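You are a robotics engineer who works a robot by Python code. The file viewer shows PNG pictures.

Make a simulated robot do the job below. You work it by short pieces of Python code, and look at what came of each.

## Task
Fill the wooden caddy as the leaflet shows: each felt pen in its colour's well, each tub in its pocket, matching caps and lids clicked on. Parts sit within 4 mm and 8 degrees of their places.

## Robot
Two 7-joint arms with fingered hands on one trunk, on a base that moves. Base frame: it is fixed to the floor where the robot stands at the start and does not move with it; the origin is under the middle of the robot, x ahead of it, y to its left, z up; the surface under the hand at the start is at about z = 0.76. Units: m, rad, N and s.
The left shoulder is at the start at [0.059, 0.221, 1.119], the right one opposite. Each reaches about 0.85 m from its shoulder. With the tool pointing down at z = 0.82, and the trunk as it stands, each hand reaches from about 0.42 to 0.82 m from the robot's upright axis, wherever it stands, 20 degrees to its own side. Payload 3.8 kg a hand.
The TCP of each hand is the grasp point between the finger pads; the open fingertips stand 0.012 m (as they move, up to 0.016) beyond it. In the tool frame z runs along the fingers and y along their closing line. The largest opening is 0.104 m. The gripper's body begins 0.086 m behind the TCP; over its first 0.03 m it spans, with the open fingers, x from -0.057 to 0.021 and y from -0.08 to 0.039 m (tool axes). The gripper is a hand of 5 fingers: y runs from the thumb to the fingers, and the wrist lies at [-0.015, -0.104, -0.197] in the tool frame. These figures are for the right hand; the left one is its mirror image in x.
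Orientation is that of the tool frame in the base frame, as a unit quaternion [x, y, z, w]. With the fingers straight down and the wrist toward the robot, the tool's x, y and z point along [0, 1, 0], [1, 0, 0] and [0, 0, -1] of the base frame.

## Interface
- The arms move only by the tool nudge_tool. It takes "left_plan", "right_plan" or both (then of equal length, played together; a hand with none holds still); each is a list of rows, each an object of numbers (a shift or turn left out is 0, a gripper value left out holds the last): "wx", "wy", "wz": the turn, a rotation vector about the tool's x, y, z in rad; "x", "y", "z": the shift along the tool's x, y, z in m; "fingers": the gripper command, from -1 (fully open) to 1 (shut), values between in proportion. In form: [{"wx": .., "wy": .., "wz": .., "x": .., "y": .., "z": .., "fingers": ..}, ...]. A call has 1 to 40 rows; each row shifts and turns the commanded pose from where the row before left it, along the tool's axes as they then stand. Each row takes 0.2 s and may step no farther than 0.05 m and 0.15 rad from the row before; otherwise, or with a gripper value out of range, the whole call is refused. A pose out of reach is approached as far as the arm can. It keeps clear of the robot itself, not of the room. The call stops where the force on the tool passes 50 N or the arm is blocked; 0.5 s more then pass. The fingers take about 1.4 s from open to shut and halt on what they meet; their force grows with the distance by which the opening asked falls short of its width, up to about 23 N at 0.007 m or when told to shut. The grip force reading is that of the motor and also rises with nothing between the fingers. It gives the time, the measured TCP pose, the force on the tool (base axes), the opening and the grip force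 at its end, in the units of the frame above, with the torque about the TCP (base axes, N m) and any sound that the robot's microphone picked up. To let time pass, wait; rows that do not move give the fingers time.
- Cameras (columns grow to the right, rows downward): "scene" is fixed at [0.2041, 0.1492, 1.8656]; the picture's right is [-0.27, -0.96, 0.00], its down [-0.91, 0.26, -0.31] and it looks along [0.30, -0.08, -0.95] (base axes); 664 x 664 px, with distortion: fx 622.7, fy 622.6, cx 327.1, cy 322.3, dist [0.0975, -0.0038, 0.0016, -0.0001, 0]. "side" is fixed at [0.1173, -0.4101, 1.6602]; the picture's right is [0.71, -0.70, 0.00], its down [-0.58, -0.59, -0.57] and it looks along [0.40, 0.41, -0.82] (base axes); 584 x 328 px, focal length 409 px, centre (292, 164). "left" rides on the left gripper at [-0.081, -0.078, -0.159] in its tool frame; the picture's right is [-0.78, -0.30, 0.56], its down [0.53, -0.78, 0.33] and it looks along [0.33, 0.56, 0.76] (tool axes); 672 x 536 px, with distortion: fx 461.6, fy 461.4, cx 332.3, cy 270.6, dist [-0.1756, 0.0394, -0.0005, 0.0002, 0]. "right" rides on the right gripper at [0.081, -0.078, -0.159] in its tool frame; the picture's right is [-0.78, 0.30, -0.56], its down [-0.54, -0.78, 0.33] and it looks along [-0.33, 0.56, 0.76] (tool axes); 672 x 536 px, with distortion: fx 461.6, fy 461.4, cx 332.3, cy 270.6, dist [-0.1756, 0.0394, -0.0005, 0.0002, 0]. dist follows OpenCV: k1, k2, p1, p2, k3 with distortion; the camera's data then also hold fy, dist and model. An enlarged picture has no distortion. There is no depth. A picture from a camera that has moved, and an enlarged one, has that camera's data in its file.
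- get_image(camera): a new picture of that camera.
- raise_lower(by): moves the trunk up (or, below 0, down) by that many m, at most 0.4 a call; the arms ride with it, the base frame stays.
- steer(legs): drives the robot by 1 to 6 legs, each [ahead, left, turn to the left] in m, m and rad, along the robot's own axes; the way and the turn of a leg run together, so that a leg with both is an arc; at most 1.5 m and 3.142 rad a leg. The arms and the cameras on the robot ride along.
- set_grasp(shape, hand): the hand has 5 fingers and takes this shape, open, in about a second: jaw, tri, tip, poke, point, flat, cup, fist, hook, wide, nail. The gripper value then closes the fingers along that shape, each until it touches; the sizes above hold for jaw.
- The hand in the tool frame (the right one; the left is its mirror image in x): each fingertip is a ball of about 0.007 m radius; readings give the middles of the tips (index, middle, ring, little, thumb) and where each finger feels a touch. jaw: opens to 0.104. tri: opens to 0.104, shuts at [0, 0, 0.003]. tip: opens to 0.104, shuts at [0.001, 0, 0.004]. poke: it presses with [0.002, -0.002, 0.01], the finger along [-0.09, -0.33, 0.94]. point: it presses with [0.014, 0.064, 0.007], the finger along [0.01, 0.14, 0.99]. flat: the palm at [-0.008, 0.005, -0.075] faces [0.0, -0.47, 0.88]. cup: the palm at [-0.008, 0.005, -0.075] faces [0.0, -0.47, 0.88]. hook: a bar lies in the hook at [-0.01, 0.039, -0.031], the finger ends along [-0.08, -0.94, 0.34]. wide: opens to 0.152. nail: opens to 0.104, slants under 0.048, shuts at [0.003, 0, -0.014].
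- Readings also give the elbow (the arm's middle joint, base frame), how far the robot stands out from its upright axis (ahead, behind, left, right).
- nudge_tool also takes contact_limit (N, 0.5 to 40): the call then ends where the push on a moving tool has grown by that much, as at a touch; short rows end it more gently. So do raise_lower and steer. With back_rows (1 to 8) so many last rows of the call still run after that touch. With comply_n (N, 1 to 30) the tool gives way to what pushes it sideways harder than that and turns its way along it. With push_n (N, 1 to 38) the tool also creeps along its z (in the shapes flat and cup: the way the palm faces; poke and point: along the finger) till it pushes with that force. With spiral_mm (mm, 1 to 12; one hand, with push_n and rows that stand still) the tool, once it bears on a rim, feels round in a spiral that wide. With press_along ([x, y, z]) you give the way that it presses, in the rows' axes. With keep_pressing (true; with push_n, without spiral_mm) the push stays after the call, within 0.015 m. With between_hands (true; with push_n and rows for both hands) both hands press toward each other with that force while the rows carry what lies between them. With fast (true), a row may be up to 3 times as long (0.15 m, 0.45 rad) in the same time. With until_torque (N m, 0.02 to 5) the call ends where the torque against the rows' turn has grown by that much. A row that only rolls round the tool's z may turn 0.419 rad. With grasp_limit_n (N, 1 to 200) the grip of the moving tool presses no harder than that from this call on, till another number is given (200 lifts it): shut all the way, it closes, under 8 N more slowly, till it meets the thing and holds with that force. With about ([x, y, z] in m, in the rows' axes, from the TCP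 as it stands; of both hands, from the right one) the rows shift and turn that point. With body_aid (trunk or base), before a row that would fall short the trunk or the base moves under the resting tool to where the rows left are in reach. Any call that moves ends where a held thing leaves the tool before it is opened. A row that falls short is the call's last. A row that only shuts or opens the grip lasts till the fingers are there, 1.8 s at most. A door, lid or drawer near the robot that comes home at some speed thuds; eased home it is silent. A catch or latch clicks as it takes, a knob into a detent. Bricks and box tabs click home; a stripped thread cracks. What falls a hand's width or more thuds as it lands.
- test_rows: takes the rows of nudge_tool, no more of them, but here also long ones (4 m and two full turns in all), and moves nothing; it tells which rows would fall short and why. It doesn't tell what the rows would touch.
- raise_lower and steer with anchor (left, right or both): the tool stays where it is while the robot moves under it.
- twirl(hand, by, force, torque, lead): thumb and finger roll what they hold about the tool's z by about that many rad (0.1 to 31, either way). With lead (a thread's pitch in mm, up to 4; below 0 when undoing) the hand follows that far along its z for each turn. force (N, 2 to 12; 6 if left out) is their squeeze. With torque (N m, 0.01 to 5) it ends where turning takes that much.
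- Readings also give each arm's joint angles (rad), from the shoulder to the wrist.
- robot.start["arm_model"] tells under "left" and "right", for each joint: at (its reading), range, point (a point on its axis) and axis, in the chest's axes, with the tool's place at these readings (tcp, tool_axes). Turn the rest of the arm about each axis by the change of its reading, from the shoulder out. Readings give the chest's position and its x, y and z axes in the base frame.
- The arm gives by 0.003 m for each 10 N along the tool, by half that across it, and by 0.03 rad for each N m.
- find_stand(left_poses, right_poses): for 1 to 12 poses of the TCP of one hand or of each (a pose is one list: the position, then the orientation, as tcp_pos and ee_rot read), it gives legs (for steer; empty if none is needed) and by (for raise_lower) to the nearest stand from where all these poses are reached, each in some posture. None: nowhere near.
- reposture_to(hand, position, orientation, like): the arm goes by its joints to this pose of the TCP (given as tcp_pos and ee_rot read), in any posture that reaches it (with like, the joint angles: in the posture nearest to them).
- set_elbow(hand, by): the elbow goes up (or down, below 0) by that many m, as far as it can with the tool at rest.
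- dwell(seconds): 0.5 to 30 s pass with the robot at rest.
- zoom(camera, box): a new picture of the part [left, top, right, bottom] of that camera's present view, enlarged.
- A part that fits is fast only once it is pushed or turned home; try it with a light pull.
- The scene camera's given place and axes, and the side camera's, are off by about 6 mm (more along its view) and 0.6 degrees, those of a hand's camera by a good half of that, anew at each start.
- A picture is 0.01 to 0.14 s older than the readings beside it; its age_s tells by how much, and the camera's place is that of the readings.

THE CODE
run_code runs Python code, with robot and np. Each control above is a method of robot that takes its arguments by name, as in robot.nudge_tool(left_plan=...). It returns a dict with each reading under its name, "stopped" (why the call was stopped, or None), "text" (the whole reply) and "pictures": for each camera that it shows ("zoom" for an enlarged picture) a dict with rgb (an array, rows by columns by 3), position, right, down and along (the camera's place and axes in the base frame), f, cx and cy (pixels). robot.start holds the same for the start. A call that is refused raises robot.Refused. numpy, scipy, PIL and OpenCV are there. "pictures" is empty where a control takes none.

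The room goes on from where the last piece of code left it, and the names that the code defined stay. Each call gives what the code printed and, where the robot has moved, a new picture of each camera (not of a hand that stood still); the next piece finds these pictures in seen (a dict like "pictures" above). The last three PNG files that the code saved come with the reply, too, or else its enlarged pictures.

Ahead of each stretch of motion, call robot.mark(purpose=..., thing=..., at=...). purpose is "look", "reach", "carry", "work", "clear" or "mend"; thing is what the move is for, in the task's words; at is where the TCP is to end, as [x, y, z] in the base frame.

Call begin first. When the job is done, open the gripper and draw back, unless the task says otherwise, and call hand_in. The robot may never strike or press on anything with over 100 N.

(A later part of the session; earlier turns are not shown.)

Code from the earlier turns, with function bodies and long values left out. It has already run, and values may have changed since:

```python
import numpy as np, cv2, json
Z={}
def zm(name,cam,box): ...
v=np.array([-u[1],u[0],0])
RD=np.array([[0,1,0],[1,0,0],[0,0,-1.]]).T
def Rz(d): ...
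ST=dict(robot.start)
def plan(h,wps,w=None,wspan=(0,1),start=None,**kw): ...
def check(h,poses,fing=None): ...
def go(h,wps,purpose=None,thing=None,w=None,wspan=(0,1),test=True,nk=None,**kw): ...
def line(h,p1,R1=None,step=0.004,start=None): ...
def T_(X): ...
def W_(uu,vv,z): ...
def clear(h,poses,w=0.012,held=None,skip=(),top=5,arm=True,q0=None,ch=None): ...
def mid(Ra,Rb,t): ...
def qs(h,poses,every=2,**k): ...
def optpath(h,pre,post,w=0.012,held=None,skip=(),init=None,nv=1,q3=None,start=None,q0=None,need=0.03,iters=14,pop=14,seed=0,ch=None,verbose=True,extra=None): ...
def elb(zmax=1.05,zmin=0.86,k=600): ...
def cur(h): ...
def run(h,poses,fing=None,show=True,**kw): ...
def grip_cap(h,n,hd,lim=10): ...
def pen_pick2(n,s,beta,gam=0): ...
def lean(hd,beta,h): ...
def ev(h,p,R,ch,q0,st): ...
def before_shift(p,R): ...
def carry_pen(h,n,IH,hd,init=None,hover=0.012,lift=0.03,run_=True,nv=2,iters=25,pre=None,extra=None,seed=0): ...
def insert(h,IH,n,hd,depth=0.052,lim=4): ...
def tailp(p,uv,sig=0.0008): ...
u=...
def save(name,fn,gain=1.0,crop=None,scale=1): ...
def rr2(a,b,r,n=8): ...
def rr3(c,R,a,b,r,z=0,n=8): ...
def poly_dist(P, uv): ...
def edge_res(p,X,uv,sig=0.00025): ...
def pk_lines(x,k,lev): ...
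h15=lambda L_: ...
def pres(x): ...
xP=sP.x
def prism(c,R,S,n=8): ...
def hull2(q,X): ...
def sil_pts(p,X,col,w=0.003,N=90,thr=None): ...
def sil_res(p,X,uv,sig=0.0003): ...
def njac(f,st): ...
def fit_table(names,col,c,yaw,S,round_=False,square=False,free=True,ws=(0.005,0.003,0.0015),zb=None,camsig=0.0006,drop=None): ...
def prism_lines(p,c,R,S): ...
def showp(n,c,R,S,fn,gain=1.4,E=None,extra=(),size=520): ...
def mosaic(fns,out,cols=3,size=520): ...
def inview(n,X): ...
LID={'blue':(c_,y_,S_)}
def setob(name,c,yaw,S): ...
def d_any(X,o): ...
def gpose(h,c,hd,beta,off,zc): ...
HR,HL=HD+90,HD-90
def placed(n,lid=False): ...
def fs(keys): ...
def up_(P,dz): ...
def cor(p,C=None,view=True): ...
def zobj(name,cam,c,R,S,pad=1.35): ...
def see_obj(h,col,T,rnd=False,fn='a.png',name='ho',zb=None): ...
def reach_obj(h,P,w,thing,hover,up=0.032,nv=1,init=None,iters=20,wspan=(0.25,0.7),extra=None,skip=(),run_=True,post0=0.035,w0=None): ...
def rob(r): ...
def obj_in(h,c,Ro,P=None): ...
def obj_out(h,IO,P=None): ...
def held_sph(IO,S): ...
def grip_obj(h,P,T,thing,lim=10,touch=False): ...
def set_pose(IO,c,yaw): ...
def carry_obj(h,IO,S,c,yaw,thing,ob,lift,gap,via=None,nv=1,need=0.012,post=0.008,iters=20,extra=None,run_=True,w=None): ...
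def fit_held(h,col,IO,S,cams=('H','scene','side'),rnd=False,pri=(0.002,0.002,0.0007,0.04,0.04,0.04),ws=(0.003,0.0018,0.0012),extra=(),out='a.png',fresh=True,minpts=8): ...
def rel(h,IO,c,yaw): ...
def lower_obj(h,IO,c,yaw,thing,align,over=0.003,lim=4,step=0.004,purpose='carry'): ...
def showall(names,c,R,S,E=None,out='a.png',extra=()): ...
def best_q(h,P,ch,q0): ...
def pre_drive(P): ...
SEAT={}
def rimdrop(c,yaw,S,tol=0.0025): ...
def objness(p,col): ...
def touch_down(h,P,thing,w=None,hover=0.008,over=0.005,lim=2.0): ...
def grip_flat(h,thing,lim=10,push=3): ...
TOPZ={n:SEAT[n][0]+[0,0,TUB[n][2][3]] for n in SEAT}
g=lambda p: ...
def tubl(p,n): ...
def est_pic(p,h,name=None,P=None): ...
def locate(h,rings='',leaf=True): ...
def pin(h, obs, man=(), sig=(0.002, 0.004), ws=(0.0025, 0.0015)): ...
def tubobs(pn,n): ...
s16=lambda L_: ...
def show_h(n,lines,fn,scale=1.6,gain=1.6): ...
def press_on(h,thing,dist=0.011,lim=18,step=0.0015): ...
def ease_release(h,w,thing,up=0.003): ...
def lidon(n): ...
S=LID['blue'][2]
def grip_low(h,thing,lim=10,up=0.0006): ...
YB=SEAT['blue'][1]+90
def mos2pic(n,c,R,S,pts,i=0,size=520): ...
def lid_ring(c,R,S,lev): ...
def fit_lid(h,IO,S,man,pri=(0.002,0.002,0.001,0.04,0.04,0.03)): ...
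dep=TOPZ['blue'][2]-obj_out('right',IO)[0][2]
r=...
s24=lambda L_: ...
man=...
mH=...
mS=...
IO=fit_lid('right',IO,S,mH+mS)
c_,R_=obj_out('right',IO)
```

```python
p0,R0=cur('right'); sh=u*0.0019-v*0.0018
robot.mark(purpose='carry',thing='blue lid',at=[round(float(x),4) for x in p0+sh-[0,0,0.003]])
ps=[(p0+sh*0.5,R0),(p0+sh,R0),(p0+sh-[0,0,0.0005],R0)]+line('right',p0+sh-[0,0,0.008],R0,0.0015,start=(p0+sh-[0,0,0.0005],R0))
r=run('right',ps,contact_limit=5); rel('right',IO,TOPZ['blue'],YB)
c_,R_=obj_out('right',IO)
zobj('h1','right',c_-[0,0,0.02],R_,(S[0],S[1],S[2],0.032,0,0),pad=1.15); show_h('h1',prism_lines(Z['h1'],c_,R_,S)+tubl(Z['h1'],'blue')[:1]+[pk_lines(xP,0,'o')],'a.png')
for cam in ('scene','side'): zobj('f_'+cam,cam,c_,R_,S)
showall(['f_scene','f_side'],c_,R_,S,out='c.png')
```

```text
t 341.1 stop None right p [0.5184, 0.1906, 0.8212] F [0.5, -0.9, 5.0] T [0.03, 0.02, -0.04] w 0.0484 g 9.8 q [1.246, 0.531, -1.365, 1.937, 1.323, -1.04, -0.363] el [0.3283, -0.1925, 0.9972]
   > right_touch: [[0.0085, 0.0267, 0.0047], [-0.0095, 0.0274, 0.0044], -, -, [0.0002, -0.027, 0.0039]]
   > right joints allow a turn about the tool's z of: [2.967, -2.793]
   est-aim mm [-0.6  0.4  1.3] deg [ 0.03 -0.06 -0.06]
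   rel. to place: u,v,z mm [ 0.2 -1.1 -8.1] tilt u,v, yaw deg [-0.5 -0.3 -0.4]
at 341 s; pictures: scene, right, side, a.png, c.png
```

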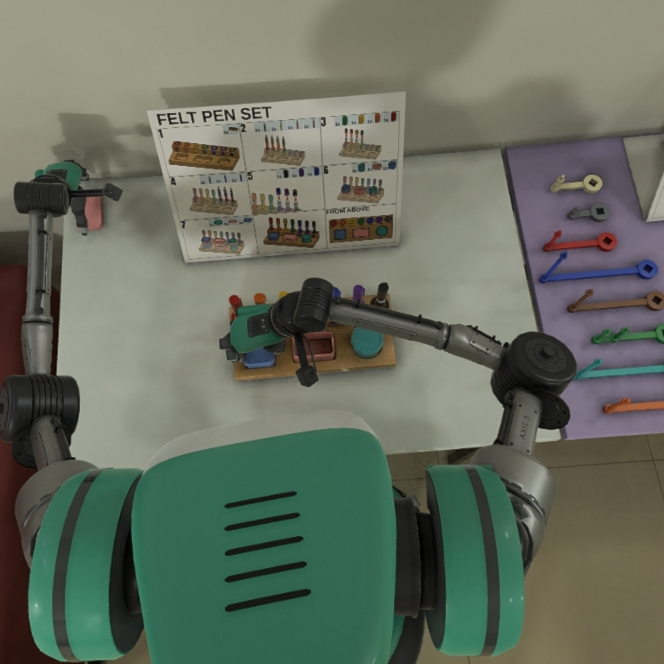

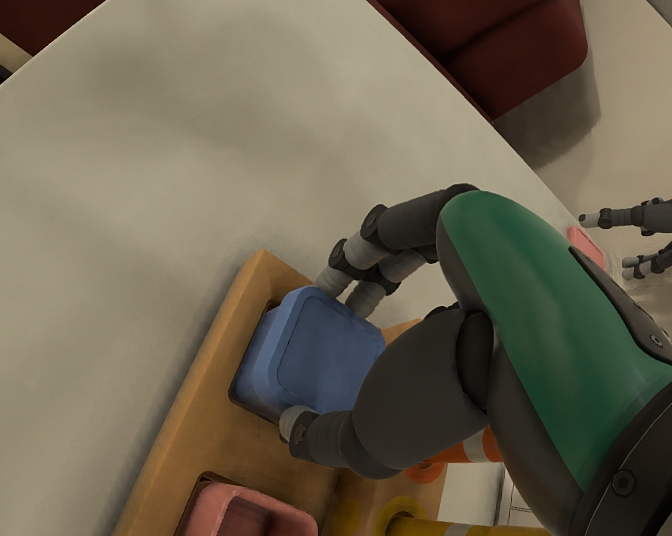

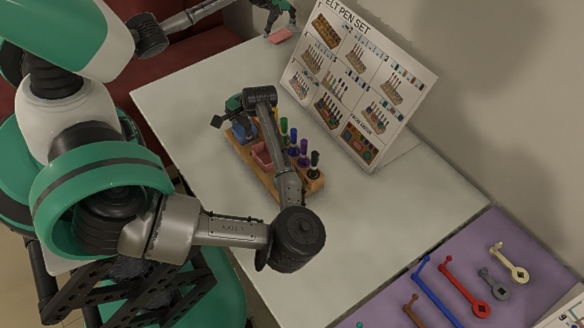

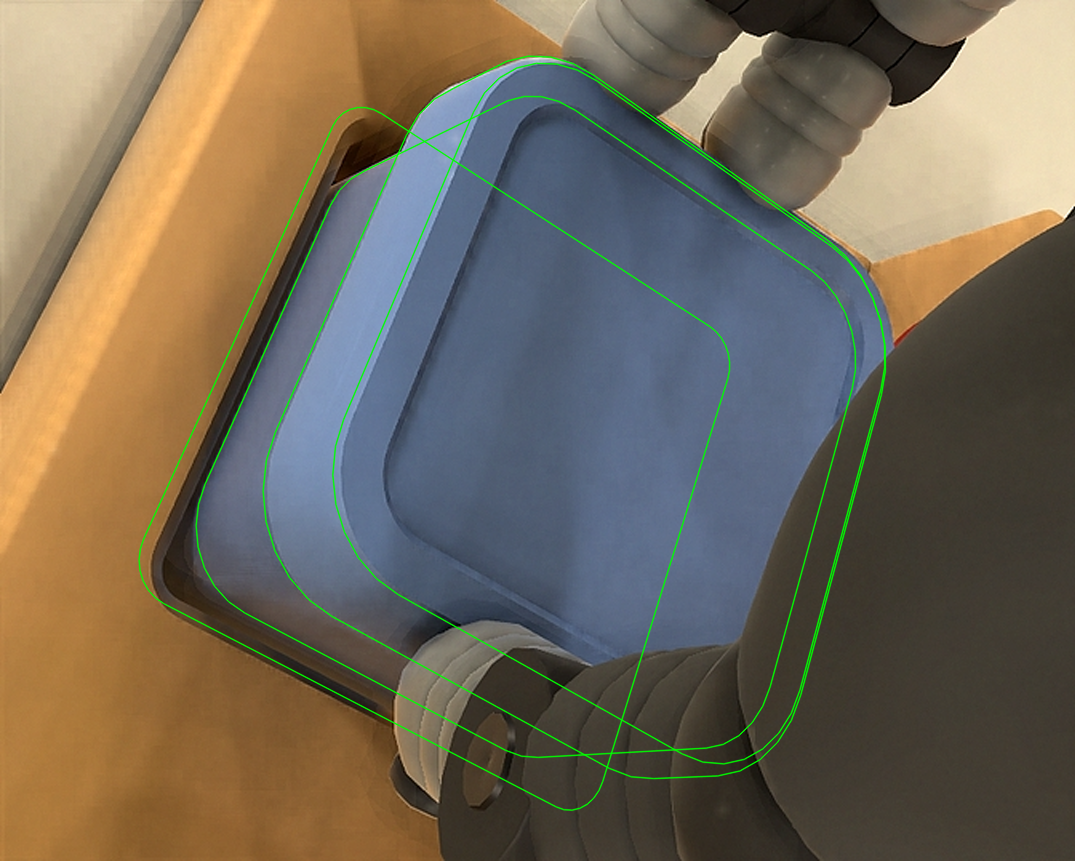

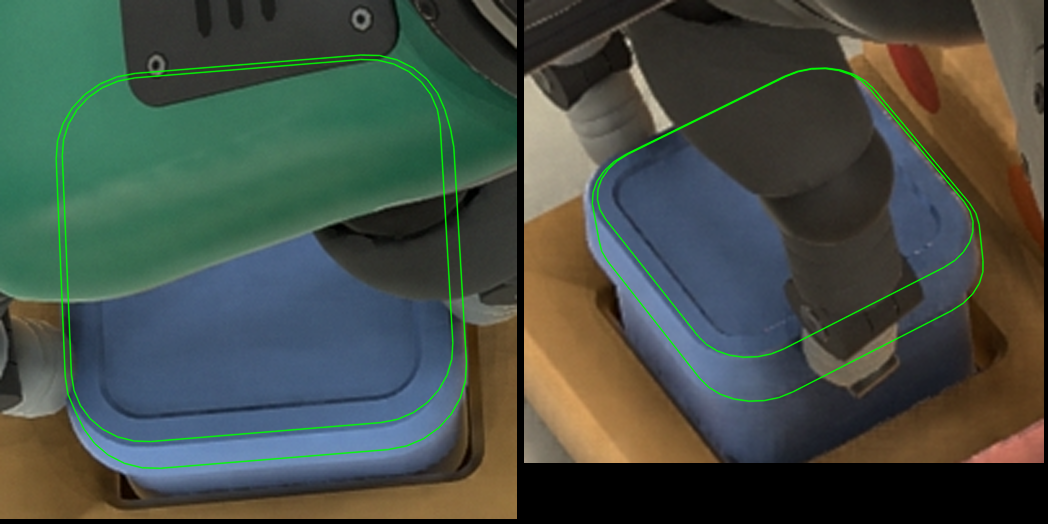

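```python
r=press_on('right','blue lid',dist=0.009,lim=18); rel('right',IO,TOPZ['blue'],YB)
c_=TOPZ['blue']-[0,0,0.009]
for cam in ('right','scene','side'): zobj('f_'+cam,cam,c_,Rz(YB),S)
showall(['f_right','f_scene','f_side'],c_,Rz(YB),S)
```

```text
t 343.0 stop None right p [0.5191, 0.1911, 0.816] F [-1.7, -0.9, 16.3] T [-0.05, 0.01, 0.01] w 0.0503 g 10.6 q [1.237, 0.529, -1.367, 1.927, 1.319, -1.03, -0.374] el [0.3317, -0.1925, 0.9976]
   > right_touch: [[0.008, 0.0272, 0.0047], [-0.0079, 0.027, 0.0037], -, -, [0.0, -0.0275, 0.0043]]
   > right joints allow a turn about the tool's z of: [1.92, -2.793]
   > heard: snap
   est-aim mm [-0.2  1.   5.7] deg [ 0.36 -0.32 -0.05]
   rel. to place: u,v,z mm [ -0.9  -1.4 -11.4] tilt u,v, yaw deg [-0.2  0.1 -0.4]
at 343 s; pictures: scene, right, side, a.png
```

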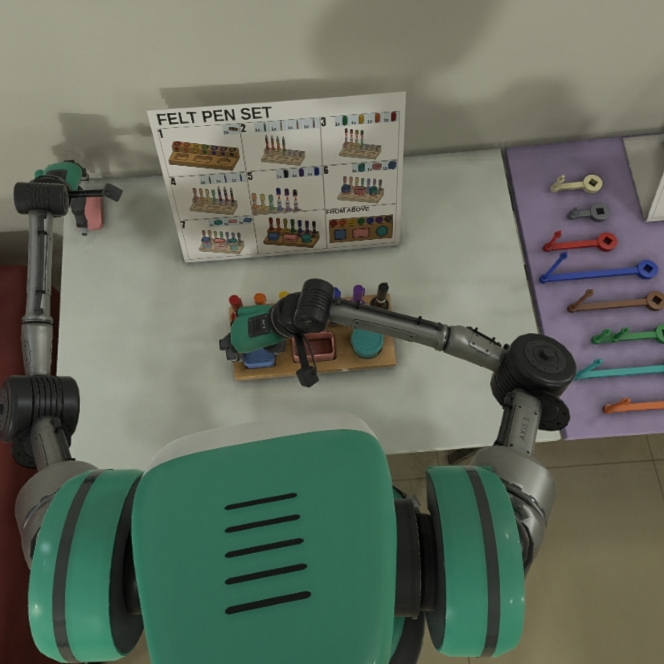

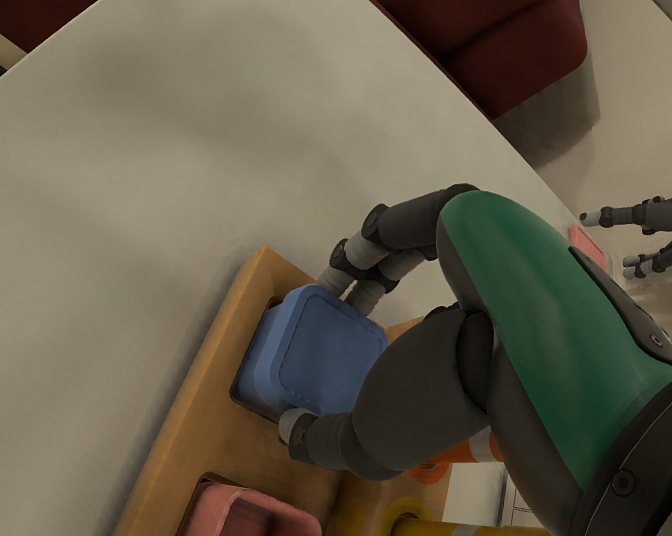

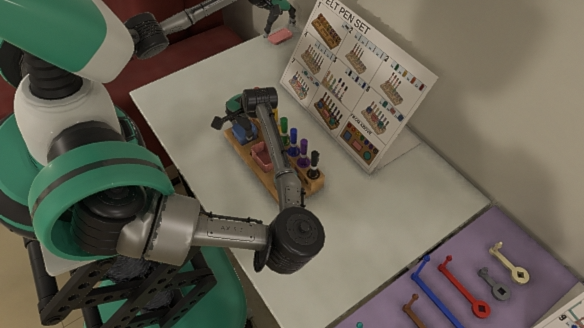

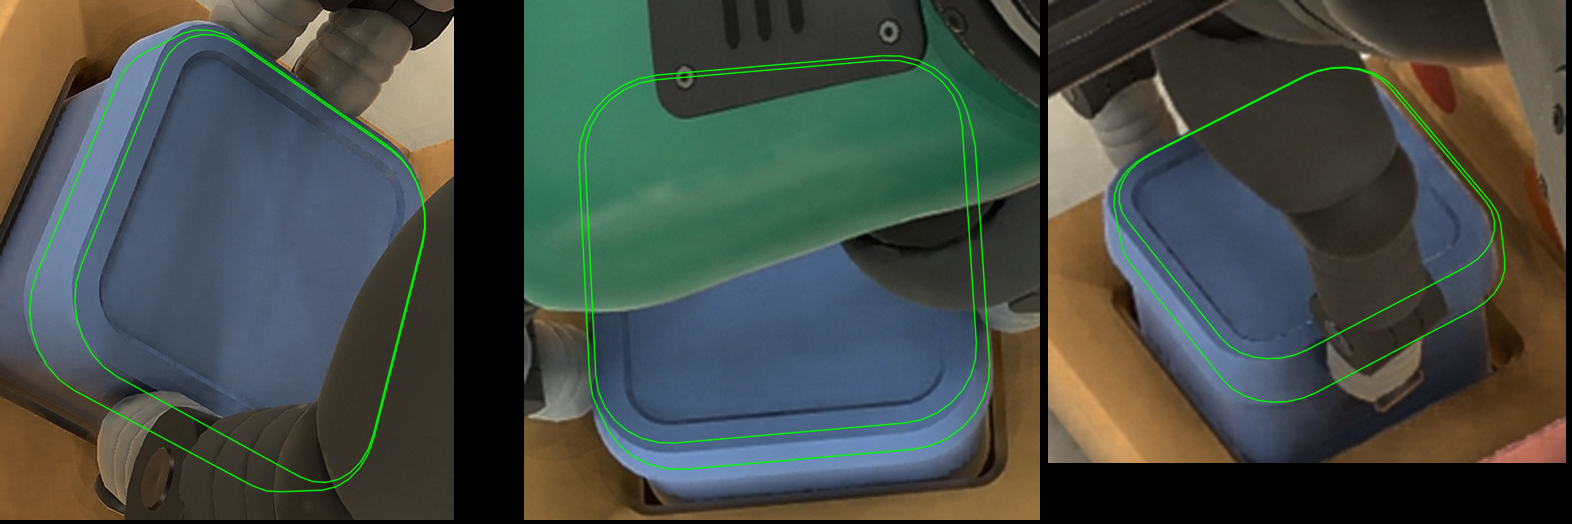

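```python
ease_release('right',0.068,'blue lid',up=0.004); SEAT['blue']=(SEAT['blue'][0]-v*0.0013,SEAT['blue'][1]); TOPZ['blue']=TOPZ['blue']-v*0.0013; lidon('blue')
p0,R0=cur('right'); PW=(np.array([0.55,-0.22,0.93]),Rz(55)@RD)
wps=optpath('right',[(p0+[0,0,0.026],R0)],[PW],w=0.067,nv=2,iters=20,extra=elb(1.08,0.86),need=0.025,init=[(W_(-0.04,-0.09,0.88),R0),(W_(0.15,-0.08,0.92),mid(R0,PW[1],0.7))])
poses,fi=plan('right',wps); ok=check('right',poses); c=clear('right',poses,w=0.067); qs('right',poses,5)
if ok and c>0.002:
    go('right',wps,'clear','blue lid',test=False)
    S_=LID['blue'][2]; nm=[]
    for cam in ('scene','side'): zobj('L_blue_'+cam,cam,TOPZ['blue']-[0,0,0.009],Rz(YB),S_); nm.append('L_blue_'+cam)
    showall(nm,TOPZ['blue']-[0,0,0.009],Rz(YB),S_,out='b.png')
    c2,y2=see_obj('left','pink',LID['pink'])
```

```text
t 344.6 stop None right p [0.5208, 0.1881, 0.811] F [0.2, -0.8, -0.5] T [0.01, 0.04, 0.0] w 0.068 g 0.0 q [1.234, 0.529, -1.37, 1.922, 1.318, -1.03, -0.379] el [0.3321, -0.1909, 0.9961]
   > right joints allow a turn about the tool's z of: [1.92, -2.793]
   cost 18.2 via [[0.477, -0.023, 0.913], [0.491, -0.104, 0.925]]
15 rows; every row is in reach | model: err 0.0000 margin 0.35 min elbow z 0.999 min wrist z 1.021 q end [ 1.3   1.24 -1.    1.59  1.94 -1.32 -0.94]
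   clear mm: ['bluelid-thumb 5 @0', 'bluelid-fing 5 @0', 'penR-curl 8 @0', 'bluetub-thumb 8 @0', 'bluetub-fing 8 @0']
     0 [ 1.25  0.53 -1.36  1.94  1.33 -1.05 -0.37] el [ 0.33 -0.19  1.  ] e 0.0000
     5 [ 1.27  1.   -1.14  2.16  1.69 -1.15 -0.58] el [ 0.24 -0.28  1.05] e 0.0000
     10 [ 1.24  1.37 -1.01  1.97  1.97 -1.19 -0.85] el [ 0.14 -0.31  1.09] e 0.0000
     14 [ 1.3   1.24 -1.    1.59  1.94 -1.32 -0.94] el [ 0.18 -0.3   1.08] e 0.0000
t 348.0 stop None right p [0.5513, -0.2191, 0.9341] F [-0.5, 0.5, -0.3] T [0.02, 0.03, 0.03] w 0.068 g 0.2 q [1.309, 1.223, -0.995, 1.58, 1.936, -1.34, -0.93] el [0.177, -0.3004, 1.0834]
   > right joints allow a turn about the tool's z of: [3.665, -2.094]
   est-aim mm [1.  0.7 3.3] deg [-0.15  0.14  0.27]
pink c [0.9007 0.451  0.7603] yaw -5.3 S mm [39.7 24.7 11.7 11.4  0.7  1. ]
    ho 86 pts, in 86 shift mm [0. 0.]
   seen off by mm [0.3 0.3 0. ] deg -0.0
at 348 s; pictures: scene, right, side, b.png, a.png
```

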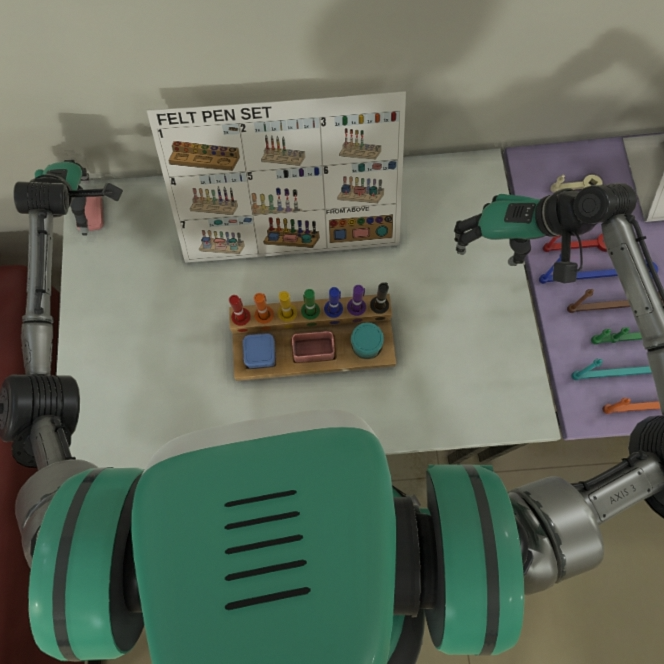

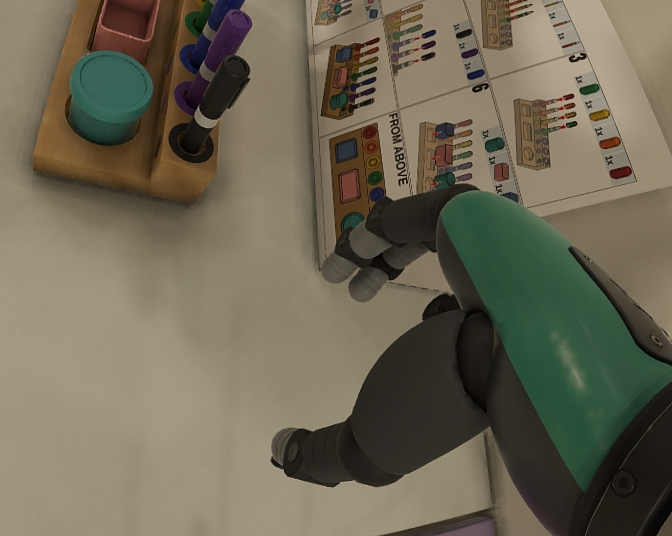

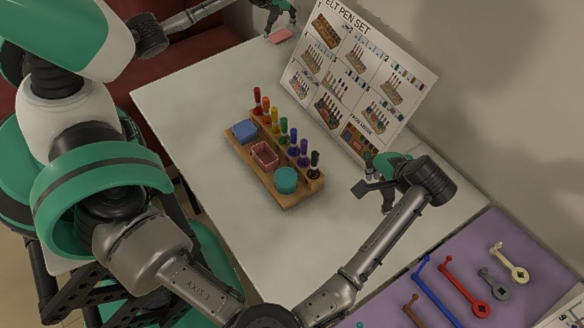

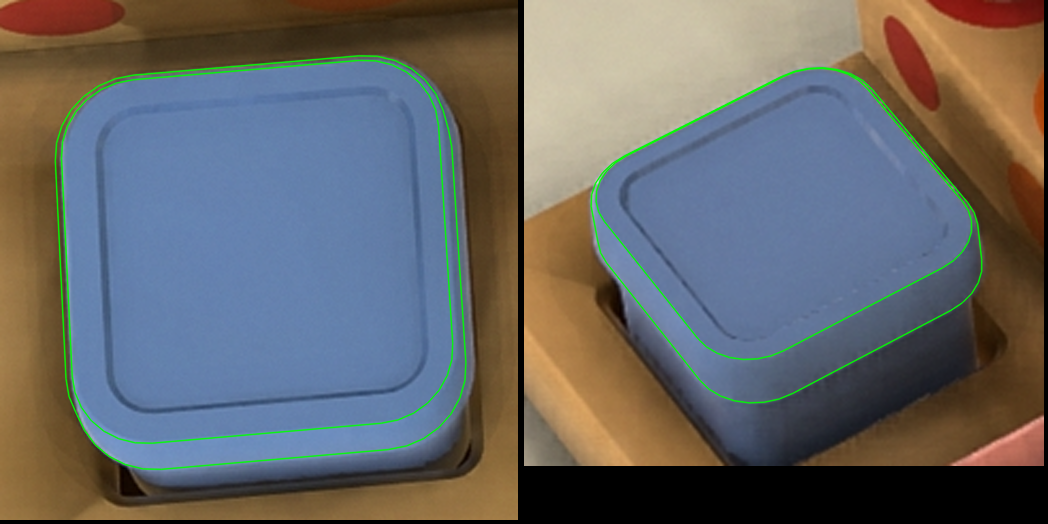

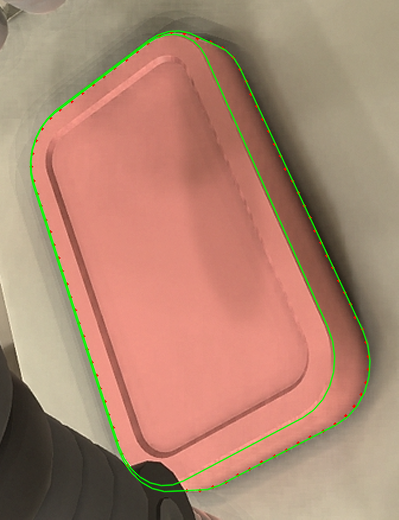

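```python
LID['pink']=(c2,-5.3,LID['pink'][2]); S=LID['pink'][2]
clear('left',[gpose('left',TOPZ['pink']-[0,0,0.012],HL,4,0.002,0.0092)],w=0.088,skip=('pinktub',),arm=False,top=5)
PK=gpose('left',c2,-5.3,4,0.002,0.0088+0.009*np.sin(np.radians(4)))
ps=line('left',PK[0]-[0,0,0.005],PK[1],0.005)
if check('left',ps) and clear('left',ps,w=0.093,skip=('table',))>0.002:
    r=touch_down('left',PK,'pink lid',hover=0.006); print(cur('left')[0])
    c2,y2=see_obj('left','pink',LID['pink']); print(obj_in('left',c2,Rz(y2))[0])
```

```text
clear mm: ['penG-curl 7 @0', 'penG-palm 10 @0', 'penB-curl 11 @0', 'bluelid-thumb 11 @0', 'deck-fing 12 @0']
6 rows; every row is in reach | model: err 0.0001 margin 0.91 min elbow z 0.959 min wrist z 0.966 q end [ 0.96  0.55 -0.35  0.96  0.5  -1.03  0.1 ]
   clear mm: ['pinklid-fing 2 @5', 'pinklid-thumb 4 @5', 'wall-fing 12 @5', 'pinklid-curl 26 @5', 'wall-palm 36 @5']
at 348 s; pictures: scene, side
```

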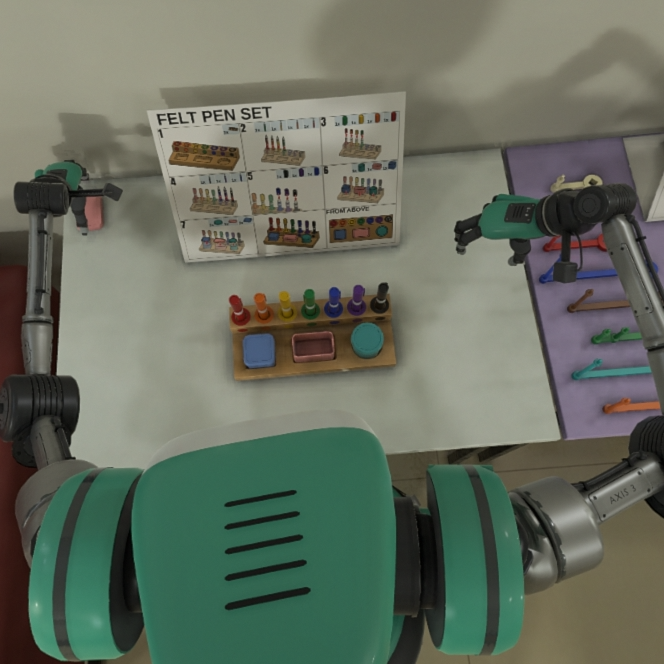

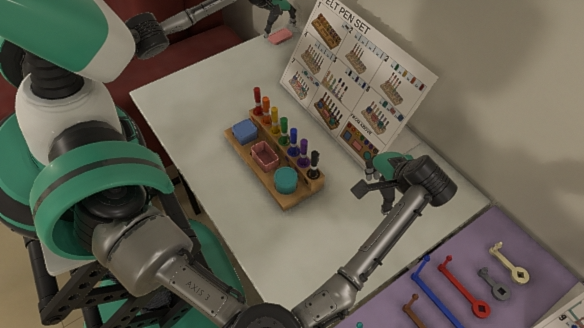

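```python
if clear('left',line('left',PK[0],PK[1],0.005),w=0.093,skip=('table',))>0.003:
    r=touch_down('left',PK,'pink lid',hover=0.006); print(cur('left')[0])
    c2,y2=see_obj('left','pink',LID['pink']); print(obj_in('left',c2,Rz(y2))[0])
```

```text
clear mm: ['pinklid-fing 3 @4', 'pinklid-thumb 6 @4', 'wall-fing 12 @4', 'pinklid-curl 31 @4', 'wall-palm 36 @4']
t 350.8 stop stopped in row 10 (left hand): the force on the tool changed by as much as was asked; the commanded pose now lies on the row's line, as far along as the tool got left p [0.9006, 0.4484, 0.7713] F [-0.8, 0.5, 1.7] T [0.04, -0.1, 0.04] w 0.093 g 0.0 q [0.955, 0.55, -0.347, 0.972, 0.494, -1.037, 0.108] el [0.4678, 0.5065, 0.9589]
   > left_touch: [-, [0.0037, 0.0557, 0.0117], -, -, -]
   > left joints allow a turn about the tool's z of: [0.698, -1.222]
   > stopped in row 10 (left hand): the force on the tool changed by as much as was asked; the commanded pose now lies on the row's line, as far along as the tool got
   est-aim mm [ 0.  -0.2  2.6] deg [ 0.11 -0.08  0.01]
[0.9006 0.4486 0.7713]
pink c [0.9019 0.4507 0.7603] yaw -5.5 S mm [39.7 24.7 11.7 11.4  0.7  1. ]
    ho 69 pts, in 64 shift mm [0. 0.]
   seen off by mm [ 1.2 -0.3  0. ] deg -0.2
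[0.0014 0.0012 0.0111]
at 351 s; pictures: scene, left, side, a.png
```

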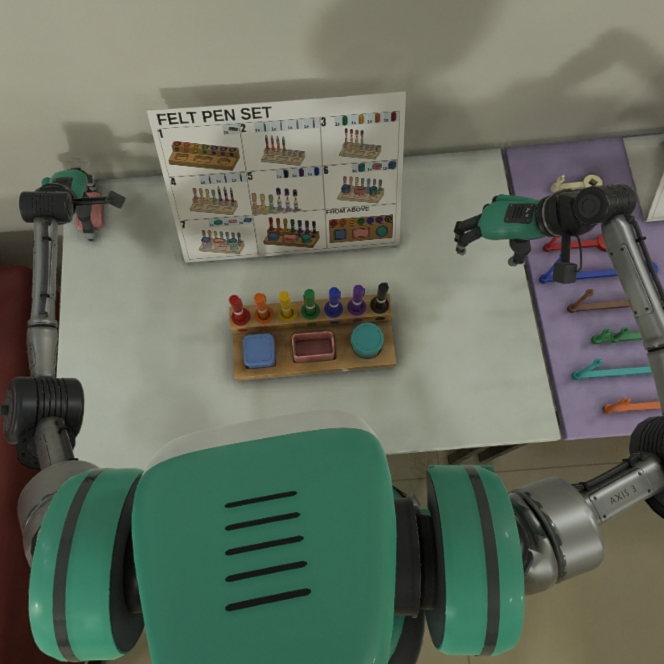

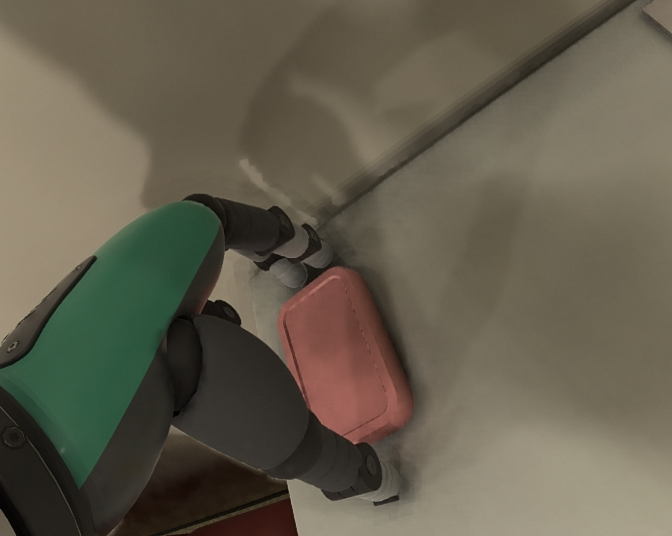

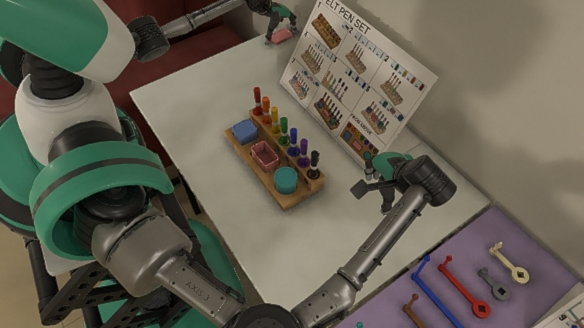

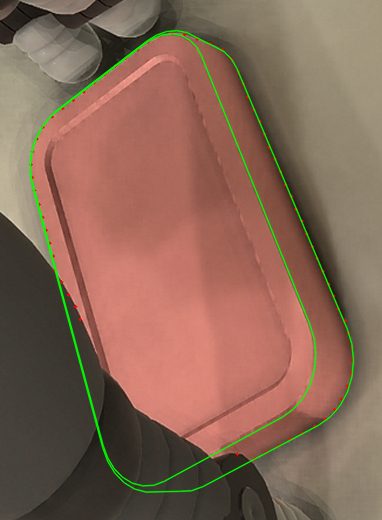

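```python
r=grip_low('left','pink lid',up=0.0009)
c2,y2=see_obj('left','pink',LID['pink']); IO=obj_in('left',c2,Rz(y2)); print(IO[0])
for t_ in ST['left_touch']:
    if t_: print(((cur('left')[0]+cur('left')[1]@np.array(t_))-c2).round(4))
```

```text
t 352.5 stop None left p [0.9006, 0.4484, 0.7717] F [0.1, 0.4, 2.0] T [-0.03, -0.01, 0.03] w 0.0756 g 10.3 q [0.956, 0.55, -0.347, 0.972, 0.494, -1.04, 0.108] el [0.4681, 0.5038, 0.9597]
   > left_mean force: [0.05, 0.04, 1.69]
   > left_touch: [[-0.0084, 0.0401, 0.0046], [0.0094, 0.0416, 0.0048], -, -, [-0.0002, -0.0384, 0.0038]]
   > right_mean force: [-0.19, -0.12, -0.29]
   > left joints allow a turn about the tool's z of: [0.698, -1.222]
   tips [[-0.0094, 0.0449, 0.0039], [0.0082, 0.0469, 0.0035], [0.0244, -0.0068, -0.0587], [0.0363, -0.0069, -0.0641], [-0.0008, -0.0443, 0.0035]]
pink c [0.9012 0.4509 0.7603] yaw -6.2 S mm [39.7 24.7 11.7 11.4  0.7  1. ]
    ho 71 pts, in 60 shift mm [0. 0.]
   seen off by mm [ 0.5 -0.1  0. ] deg -0.9
[0.0016 0.0004 0.0119]
[ 0.0385 -0.0141  0.0066]
[0.0417 0.0035 0.0077]
[-0.0389  0.0013  0.0079]
at 353 s; pictures: scene, left, side, a.png
```

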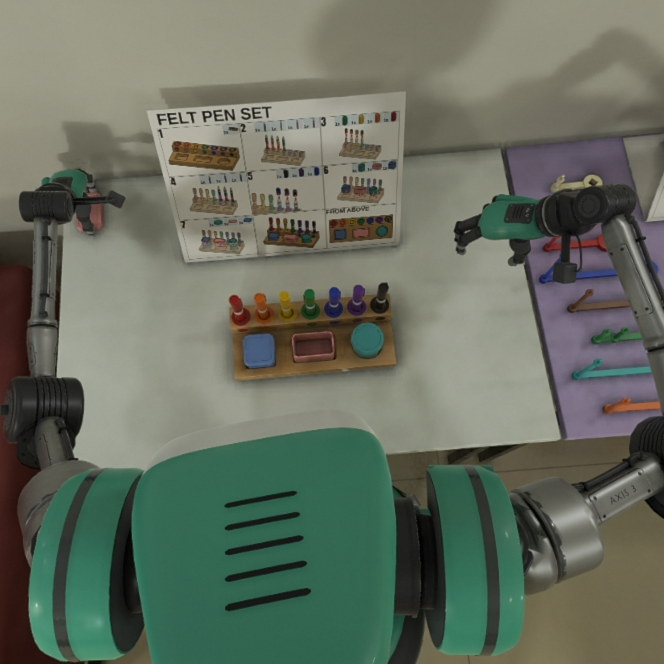

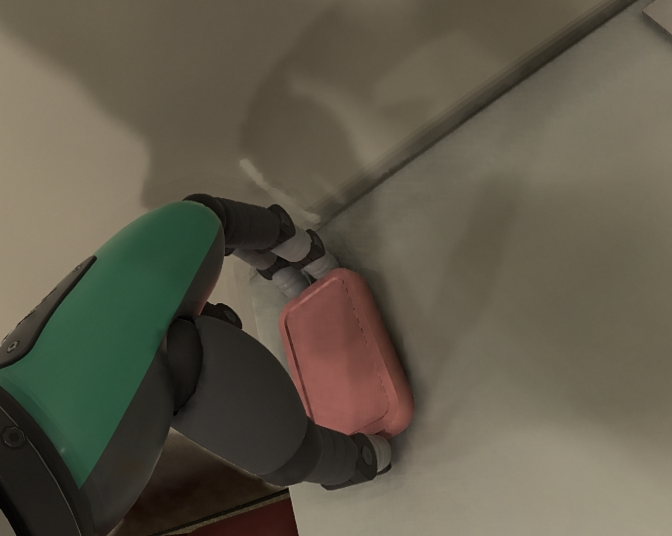

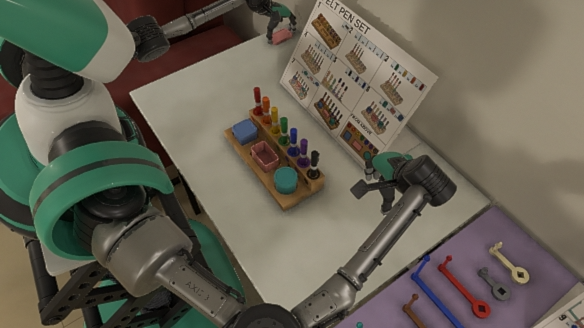

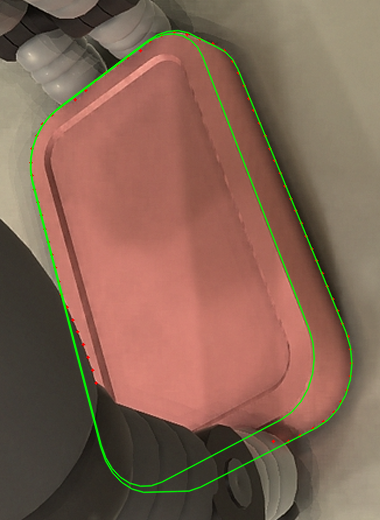

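```python
p0,R0=cur('left'); YP=SEAT['pink'][1]; tgt=TOPZ['pink']-v*0.002; Pp=set_pose(IO,tgt,YP)
via=[(np.array([0.74,0.41,0.825]),mid(R0,Pp[1],0.2)),(np.array([0.54,0.29,0.865]),mid(R0,Pp[1],0.65)),(W_(-0.06,-0.085,0.868),mid(R0,Pp[1],0.95))]
if carry_obj('left',IO,S,tgt,YP,'pink lid','pinklid',0.02,0.008,via=via,need=0.022,post=0.015,iters=30,extra=elb(1.08,0.92)):
    locate('left','BPK')
    c_,R_=obj_out('left',IO)
    zobj('h1','left',c_-[0,0,0.02],R_,(S[0],S[1],S[2],0.032,0,0),pad=1.1); show_h('h1',prism_lines(Z['h1'],c_,R_,S)+tubl(Z['h1'],'pink')[:1]+[pk_lines(xP,1,'o')],'a.png',gain=1.3)
    for cam in ('scene','side'): zobj('f_'+cam,cam,c_,R_,S)
    cm,Rm_=c_.copy(),R_.copy(); showall(['f_scene','f_side'],c_,R_,S,out='c.png')
```

```text
cost 34.9 via [[0.75, 0.36, 0.834], [0.521, 0.254, 0.881], [0.479, 0.098, 0.851]]
22 rows; every row is in reach | model: err 0.0000 margin 0.21 min elbow z 0.889 min wrist z 0.982 q end [ 0.67  0.43 -0.77  2.07  0.96 -1.43 -0.44]
   clear mm: ['pinktub-HELD 8 @18', 'pinktub-fing 8 @18', 'penG-curl 9 @17', 'pinktub-thumb 10 @18', 'penB-curl 15 @18', 'teallid-fing 16 @18']
     0 [ 0.97  0.56 -0.35  0.99  0.5  -1.07  0.11] el [0.47 0.51 0.96] e 0.0000
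     5 [ 0.67  0.7  -0.26  1.67  0.79 -1.43  0.06] el [0.42 0.56 0.93] e 0.0000
     10 [ 0.42  0.8  -0.14  2.15  1.15 -1.55 -0.13] el [0.37 0.59 0.93] e 0.0000
     15 [ 0.57  0.61 -0.49  2.3   1.13 -1.6  -0.2 ] el [0.39 0.54 0.9 ] e 0.0000
     20 [ 0.69  0.43 -0.76  2.08  0.96 -1.45 -0.43] el [0.41 0.48 0.89] e 0.0000
t 357.2 stop None left p [0.5043, 0.0946, 0.8313] F [-0.5, -0.2, 0.5] T [0.02, 0.0, 0.03] w 0.0752 g 10.2 q [0.682, 0.433, -0.759, 2.089, 0.962, -1.452, -0.422] el [0.4125, 0.4772, 0.8915]
   > left_touch: [[-0.0078, 0.0406, 0.0049], [0.0084, 0.0389, 0.0043], -, -, [-0.001, -0.0393, 0.0035]]
   > left joints allow a turn about the tool's z of: [3.142, -2.094]
   est-aim mm [-0.2  0.6  0.1] deg [0.06 0.11 0.11]
   too few marks to locate
at 357 s; pictures: scene, left, side, a.png, c.png
```

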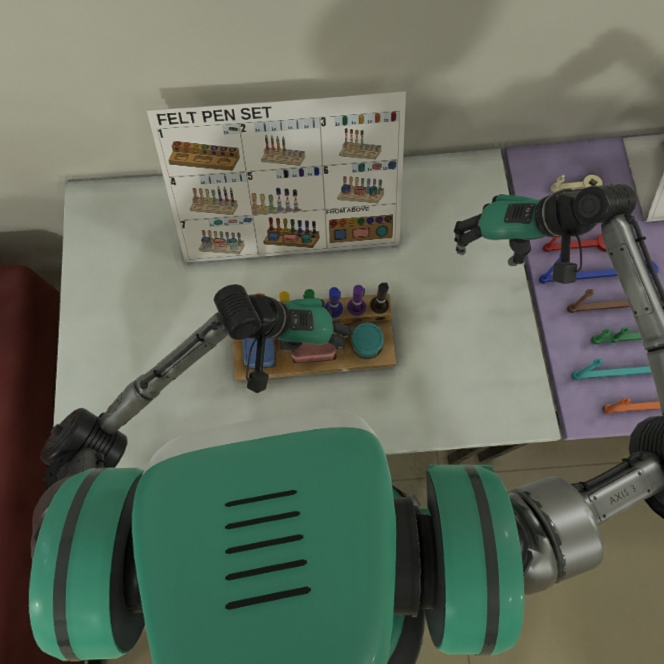

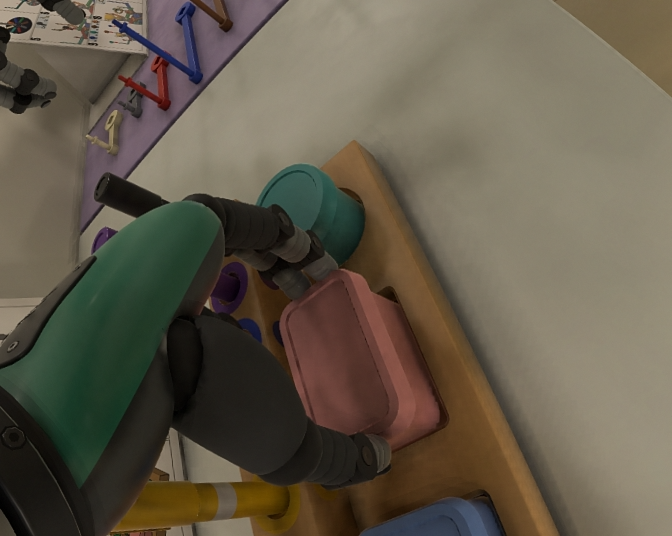

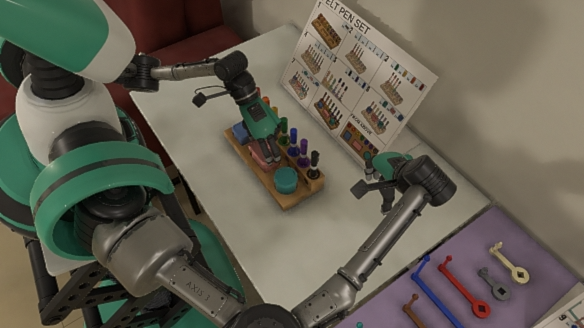

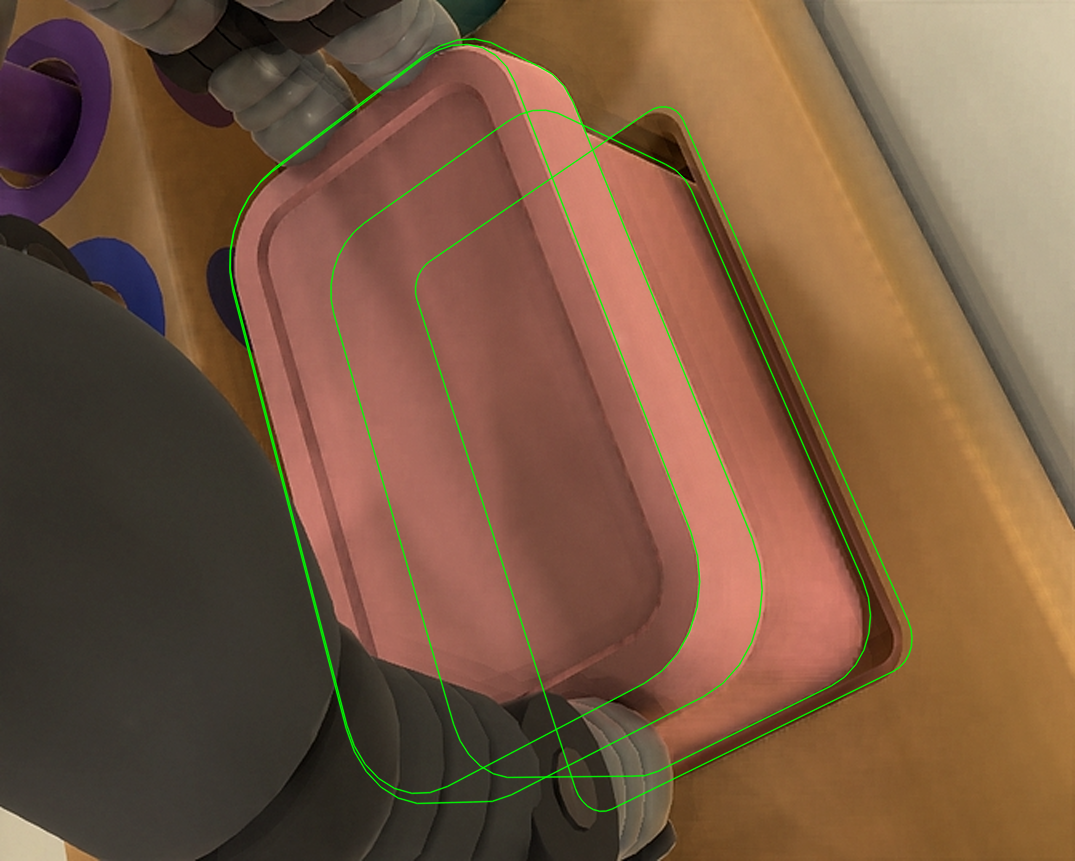

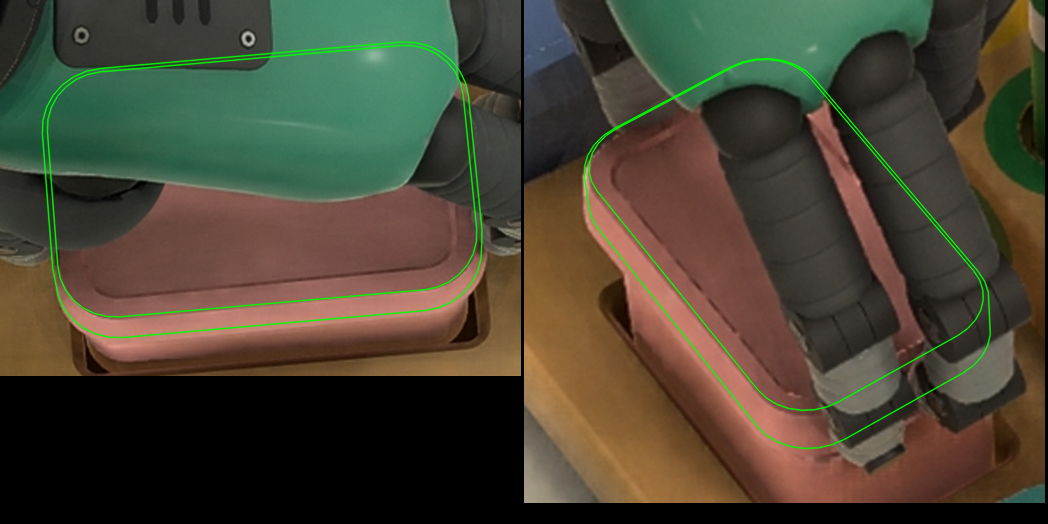

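```python
show_h('h1',[],'a.png',gain=1.5); show_h('f_scene',[],'b.png',scale=1.6,gain=1.5); show_h('f_side',[],'c.png',scale=2.4,gain=1.5)
```

```text
at 357 s; pictures: a.png, b.png, c.png
```

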